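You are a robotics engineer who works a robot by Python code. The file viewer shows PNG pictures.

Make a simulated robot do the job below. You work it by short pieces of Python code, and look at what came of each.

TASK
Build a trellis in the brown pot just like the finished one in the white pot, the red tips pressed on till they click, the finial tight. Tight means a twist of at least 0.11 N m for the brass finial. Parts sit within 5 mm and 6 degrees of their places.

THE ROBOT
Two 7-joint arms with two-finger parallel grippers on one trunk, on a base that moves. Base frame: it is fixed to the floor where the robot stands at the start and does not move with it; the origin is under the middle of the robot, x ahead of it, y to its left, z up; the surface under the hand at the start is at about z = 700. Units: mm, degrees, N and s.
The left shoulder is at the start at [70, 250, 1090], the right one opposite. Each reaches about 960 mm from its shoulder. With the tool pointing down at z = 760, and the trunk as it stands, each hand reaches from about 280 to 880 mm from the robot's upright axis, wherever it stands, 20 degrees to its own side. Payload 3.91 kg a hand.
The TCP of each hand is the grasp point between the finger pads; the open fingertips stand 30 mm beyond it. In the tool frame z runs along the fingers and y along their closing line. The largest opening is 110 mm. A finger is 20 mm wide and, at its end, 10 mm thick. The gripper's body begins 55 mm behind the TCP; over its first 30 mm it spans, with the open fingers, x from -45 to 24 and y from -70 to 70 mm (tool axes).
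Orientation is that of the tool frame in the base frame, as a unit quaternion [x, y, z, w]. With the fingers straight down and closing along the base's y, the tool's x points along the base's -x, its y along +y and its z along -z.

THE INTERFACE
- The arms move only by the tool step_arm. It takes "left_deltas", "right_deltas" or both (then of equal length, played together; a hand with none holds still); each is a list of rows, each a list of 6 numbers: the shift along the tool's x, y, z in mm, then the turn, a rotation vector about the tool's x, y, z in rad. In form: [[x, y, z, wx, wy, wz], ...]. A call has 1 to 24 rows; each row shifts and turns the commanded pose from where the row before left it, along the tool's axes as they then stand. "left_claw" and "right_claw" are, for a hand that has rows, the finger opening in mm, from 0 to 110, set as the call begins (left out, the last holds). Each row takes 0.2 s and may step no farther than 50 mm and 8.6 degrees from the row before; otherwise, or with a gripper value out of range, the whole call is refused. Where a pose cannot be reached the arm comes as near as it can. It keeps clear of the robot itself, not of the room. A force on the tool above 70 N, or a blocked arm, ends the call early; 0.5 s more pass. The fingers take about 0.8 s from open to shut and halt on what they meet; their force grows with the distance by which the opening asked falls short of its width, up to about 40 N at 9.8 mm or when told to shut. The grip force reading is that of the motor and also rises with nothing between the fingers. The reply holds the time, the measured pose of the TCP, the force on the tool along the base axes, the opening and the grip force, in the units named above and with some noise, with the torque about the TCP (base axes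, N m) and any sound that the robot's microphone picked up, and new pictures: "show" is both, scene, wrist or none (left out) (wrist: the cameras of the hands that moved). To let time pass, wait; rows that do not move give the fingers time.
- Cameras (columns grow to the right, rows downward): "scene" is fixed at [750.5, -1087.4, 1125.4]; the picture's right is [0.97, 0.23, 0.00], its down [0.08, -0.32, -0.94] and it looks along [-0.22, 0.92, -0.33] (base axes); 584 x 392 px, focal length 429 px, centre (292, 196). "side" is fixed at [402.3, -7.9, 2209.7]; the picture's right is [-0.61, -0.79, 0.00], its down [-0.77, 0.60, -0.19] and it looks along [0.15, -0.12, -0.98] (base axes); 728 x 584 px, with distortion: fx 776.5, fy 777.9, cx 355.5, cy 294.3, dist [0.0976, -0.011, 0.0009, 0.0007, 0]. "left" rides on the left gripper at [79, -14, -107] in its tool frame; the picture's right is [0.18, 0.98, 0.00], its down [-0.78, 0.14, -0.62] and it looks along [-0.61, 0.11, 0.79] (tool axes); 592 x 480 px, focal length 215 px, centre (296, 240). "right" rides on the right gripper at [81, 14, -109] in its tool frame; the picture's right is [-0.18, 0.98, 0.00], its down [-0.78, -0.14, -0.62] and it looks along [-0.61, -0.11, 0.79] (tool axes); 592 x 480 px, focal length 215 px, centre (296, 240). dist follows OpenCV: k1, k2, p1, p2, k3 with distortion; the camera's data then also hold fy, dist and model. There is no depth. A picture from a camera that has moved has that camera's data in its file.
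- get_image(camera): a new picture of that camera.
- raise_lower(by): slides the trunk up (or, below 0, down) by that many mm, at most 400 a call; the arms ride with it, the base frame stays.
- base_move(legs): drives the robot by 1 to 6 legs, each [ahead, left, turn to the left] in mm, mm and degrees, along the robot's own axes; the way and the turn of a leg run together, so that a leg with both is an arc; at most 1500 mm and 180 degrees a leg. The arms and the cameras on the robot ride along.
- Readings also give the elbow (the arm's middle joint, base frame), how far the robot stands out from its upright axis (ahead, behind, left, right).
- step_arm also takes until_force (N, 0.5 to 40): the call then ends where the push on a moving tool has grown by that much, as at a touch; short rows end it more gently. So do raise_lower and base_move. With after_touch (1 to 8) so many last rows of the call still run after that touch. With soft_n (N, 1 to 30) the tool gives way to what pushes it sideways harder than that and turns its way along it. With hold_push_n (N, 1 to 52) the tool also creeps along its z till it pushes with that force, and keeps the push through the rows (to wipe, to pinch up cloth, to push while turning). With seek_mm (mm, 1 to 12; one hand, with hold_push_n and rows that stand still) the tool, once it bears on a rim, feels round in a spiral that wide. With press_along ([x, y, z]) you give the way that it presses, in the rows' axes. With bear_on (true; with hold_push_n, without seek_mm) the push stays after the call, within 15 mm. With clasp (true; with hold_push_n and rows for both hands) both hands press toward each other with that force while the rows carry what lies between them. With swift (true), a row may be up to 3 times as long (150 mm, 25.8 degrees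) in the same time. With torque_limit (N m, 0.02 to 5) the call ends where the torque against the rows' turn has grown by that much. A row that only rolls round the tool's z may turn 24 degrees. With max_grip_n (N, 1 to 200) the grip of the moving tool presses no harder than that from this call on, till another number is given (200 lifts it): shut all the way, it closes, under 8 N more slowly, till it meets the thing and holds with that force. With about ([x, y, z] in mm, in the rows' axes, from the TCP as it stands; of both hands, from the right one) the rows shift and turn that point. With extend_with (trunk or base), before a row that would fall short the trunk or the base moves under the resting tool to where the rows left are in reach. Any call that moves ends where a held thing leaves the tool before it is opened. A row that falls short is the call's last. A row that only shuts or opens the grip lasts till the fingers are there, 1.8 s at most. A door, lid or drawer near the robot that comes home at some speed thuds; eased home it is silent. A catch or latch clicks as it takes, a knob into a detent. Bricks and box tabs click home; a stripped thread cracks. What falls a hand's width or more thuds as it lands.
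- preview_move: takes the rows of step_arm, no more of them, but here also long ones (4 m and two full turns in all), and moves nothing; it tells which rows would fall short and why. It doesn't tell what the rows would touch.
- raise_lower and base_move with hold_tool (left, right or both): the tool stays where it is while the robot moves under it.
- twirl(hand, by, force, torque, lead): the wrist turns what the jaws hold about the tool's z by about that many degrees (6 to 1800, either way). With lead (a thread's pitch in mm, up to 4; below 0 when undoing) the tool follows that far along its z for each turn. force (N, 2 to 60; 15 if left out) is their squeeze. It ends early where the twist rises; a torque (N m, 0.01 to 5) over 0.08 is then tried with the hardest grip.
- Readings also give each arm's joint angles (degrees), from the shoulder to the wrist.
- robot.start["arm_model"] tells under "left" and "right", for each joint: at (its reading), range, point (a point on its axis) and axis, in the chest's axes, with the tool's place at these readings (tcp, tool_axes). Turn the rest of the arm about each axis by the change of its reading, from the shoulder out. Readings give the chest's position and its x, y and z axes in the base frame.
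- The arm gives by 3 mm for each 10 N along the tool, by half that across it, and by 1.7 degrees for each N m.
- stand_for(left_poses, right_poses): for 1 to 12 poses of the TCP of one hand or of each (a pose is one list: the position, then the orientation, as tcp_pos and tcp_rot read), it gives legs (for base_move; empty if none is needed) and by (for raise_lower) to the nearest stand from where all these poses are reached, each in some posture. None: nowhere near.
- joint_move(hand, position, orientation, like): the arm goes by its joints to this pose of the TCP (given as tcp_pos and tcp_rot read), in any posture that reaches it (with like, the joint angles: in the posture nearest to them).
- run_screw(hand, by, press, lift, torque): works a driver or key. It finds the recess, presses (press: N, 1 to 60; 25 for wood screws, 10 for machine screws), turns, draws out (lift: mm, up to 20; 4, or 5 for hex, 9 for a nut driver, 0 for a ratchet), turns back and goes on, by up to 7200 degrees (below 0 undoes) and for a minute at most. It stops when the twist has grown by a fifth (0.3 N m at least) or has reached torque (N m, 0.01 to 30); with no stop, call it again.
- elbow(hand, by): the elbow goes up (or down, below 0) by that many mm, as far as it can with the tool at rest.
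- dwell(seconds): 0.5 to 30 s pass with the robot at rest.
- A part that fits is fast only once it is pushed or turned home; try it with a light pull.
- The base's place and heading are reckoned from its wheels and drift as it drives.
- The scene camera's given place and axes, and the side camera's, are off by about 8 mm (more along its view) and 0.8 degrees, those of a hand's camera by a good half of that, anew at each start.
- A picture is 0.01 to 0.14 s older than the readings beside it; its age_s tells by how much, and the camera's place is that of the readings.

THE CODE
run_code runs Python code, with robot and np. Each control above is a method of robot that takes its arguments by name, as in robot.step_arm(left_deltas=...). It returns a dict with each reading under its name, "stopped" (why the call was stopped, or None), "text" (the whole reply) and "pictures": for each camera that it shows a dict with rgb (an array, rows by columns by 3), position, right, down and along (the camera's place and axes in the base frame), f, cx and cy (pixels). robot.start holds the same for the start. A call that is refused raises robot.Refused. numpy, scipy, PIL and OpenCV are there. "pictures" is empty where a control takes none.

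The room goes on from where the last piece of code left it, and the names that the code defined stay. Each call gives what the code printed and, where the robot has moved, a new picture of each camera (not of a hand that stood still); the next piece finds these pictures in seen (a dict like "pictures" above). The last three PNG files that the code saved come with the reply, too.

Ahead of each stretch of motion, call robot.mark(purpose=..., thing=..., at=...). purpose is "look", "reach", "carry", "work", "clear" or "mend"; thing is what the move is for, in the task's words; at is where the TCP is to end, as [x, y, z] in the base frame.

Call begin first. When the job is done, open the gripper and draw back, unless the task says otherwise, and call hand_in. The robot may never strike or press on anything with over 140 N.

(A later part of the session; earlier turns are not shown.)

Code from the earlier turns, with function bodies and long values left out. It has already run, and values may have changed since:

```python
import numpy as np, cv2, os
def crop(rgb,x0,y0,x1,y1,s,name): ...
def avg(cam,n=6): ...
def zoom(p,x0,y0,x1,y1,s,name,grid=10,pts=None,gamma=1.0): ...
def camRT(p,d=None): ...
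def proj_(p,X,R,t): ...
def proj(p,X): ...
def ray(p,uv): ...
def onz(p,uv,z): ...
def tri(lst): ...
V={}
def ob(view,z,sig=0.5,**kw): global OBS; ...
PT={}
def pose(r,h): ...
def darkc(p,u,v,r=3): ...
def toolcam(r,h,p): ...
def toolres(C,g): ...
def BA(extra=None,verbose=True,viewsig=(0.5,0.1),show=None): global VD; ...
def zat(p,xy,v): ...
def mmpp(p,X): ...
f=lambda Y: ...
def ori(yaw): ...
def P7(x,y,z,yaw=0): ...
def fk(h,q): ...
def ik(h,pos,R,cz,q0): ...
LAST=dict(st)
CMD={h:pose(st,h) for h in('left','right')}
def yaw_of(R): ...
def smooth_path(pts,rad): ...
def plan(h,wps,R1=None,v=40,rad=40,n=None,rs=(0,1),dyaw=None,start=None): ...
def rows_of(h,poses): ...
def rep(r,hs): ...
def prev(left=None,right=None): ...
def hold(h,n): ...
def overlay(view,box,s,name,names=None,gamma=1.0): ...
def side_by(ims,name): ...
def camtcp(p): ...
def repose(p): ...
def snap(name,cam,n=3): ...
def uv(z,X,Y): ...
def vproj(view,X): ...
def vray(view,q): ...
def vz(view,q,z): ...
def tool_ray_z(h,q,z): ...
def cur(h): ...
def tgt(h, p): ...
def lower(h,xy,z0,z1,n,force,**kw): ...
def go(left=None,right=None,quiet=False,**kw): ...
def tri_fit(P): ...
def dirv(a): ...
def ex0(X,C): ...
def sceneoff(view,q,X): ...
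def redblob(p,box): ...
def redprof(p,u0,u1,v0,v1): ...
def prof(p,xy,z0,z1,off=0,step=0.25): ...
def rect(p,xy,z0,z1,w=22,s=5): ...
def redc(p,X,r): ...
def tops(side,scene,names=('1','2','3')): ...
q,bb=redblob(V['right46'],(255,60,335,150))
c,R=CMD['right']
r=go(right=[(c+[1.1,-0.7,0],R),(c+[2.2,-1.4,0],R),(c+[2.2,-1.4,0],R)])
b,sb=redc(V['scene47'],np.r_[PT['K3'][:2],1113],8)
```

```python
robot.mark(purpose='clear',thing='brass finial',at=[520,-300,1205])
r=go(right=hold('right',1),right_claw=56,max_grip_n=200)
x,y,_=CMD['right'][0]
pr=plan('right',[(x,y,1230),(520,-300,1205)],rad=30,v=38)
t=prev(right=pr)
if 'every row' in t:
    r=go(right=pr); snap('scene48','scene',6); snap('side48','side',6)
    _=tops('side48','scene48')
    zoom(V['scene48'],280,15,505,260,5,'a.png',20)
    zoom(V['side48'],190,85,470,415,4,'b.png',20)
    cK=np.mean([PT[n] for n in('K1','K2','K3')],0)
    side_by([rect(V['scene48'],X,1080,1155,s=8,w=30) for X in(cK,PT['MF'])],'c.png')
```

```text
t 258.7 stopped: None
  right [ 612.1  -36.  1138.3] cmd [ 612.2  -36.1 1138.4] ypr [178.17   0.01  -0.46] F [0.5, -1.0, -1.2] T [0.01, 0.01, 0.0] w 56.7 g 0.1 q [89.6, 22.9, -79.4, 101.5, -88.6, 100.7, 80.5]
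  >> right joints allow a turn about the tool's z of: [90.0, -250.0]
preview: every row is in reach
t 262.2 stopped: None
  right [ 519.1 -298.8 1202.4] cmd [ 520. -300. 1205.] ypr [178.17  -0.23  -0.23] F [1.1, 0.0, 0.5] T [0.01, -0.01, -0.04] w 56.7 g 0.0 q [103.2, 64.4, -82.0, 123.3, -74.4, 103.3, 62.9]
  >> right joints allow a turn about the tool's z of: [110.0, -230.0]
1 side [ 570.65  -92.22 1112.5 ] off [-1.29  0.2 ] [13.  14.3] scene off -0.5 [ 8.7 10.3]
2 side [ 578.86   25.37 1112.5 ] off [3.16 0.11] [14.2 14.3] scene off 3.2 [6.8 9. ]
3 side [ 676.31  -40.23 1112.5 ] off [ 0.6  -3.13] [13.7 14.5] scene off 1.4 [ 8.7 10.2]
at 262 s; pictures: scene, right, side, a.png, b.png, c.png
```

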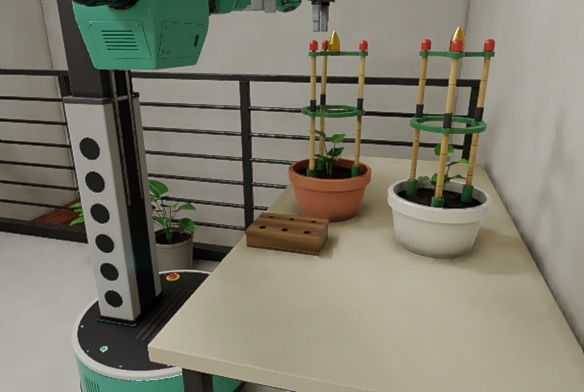

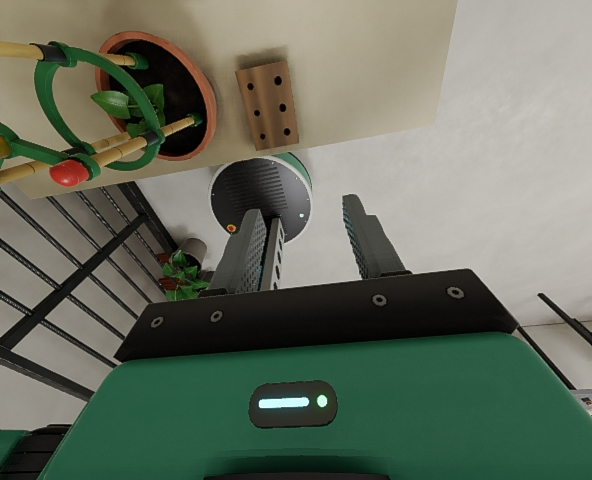

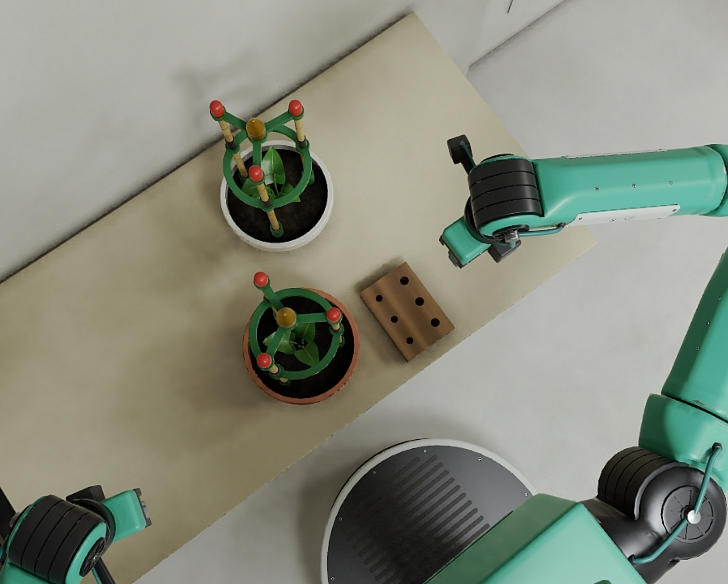

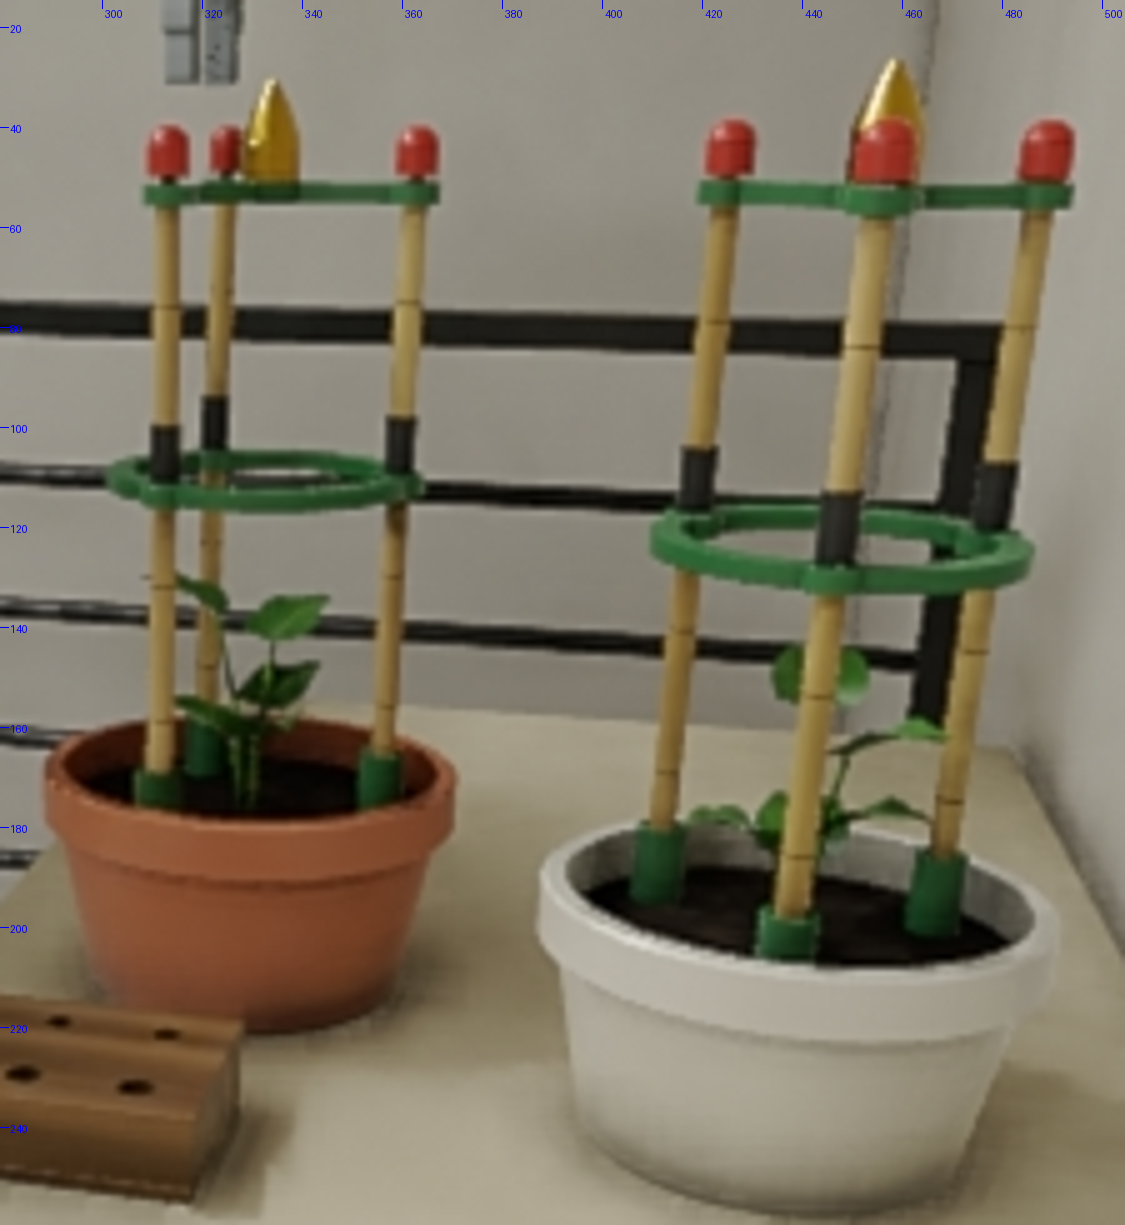

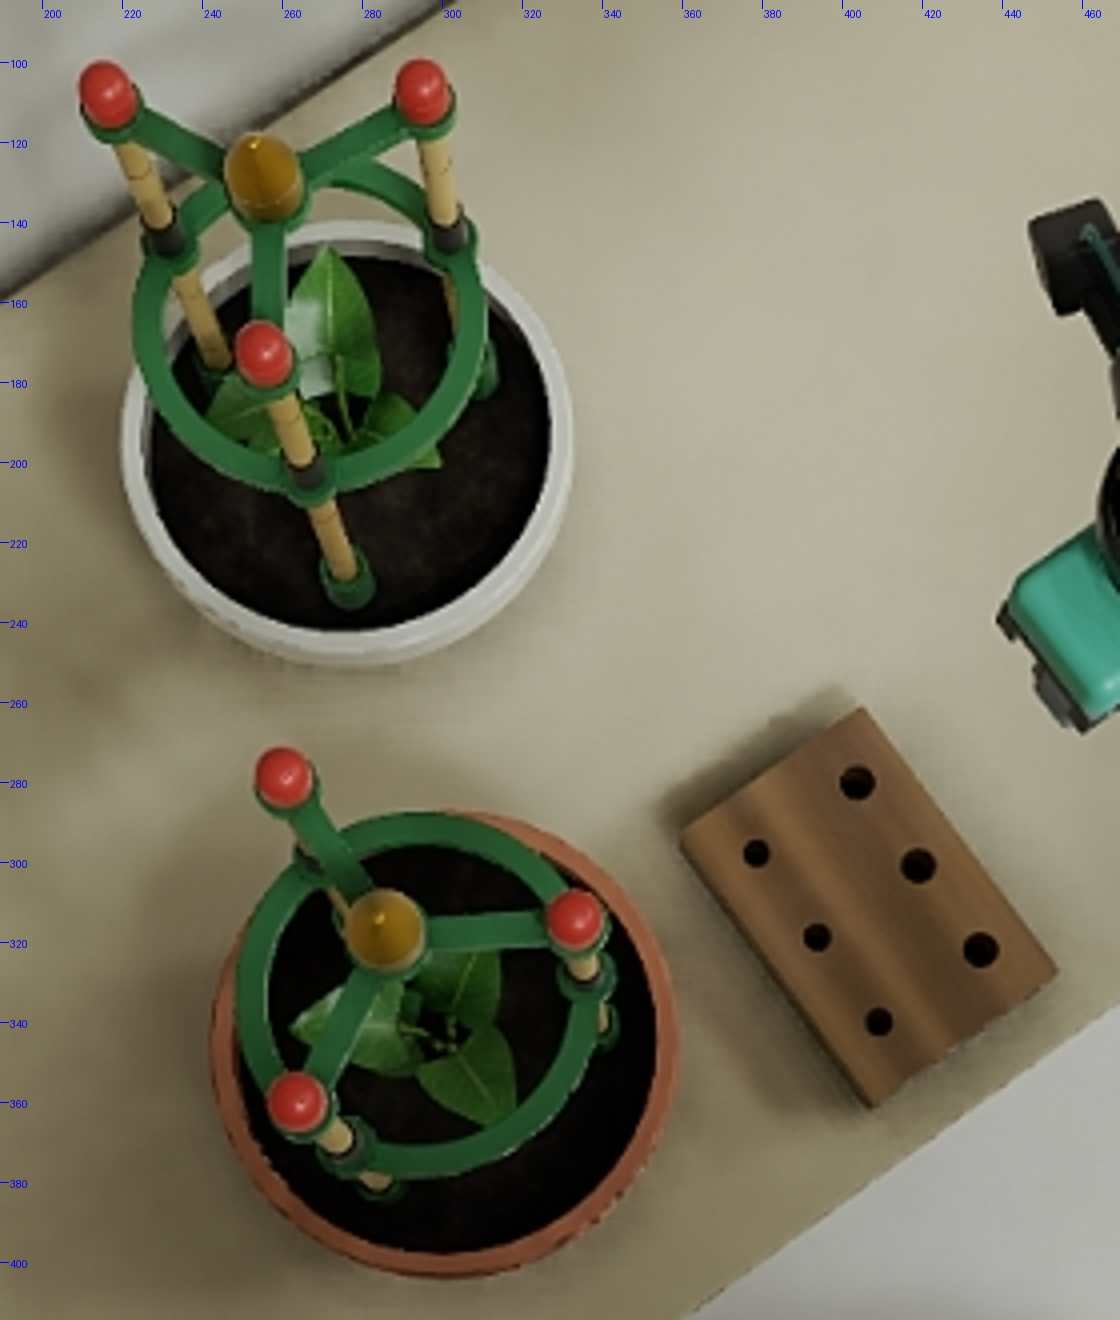

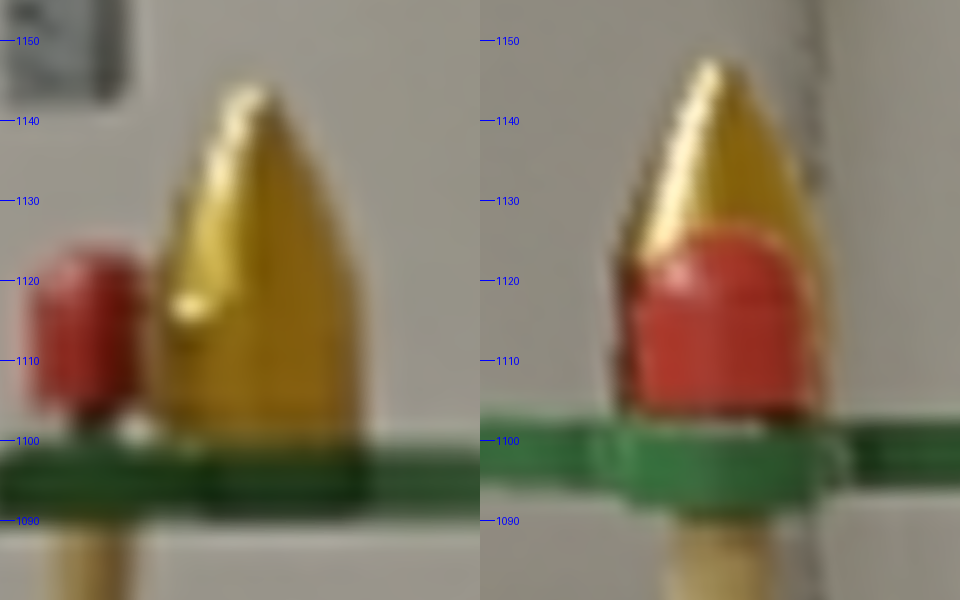

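Request:
hand_in()

```text
Handed in.
```

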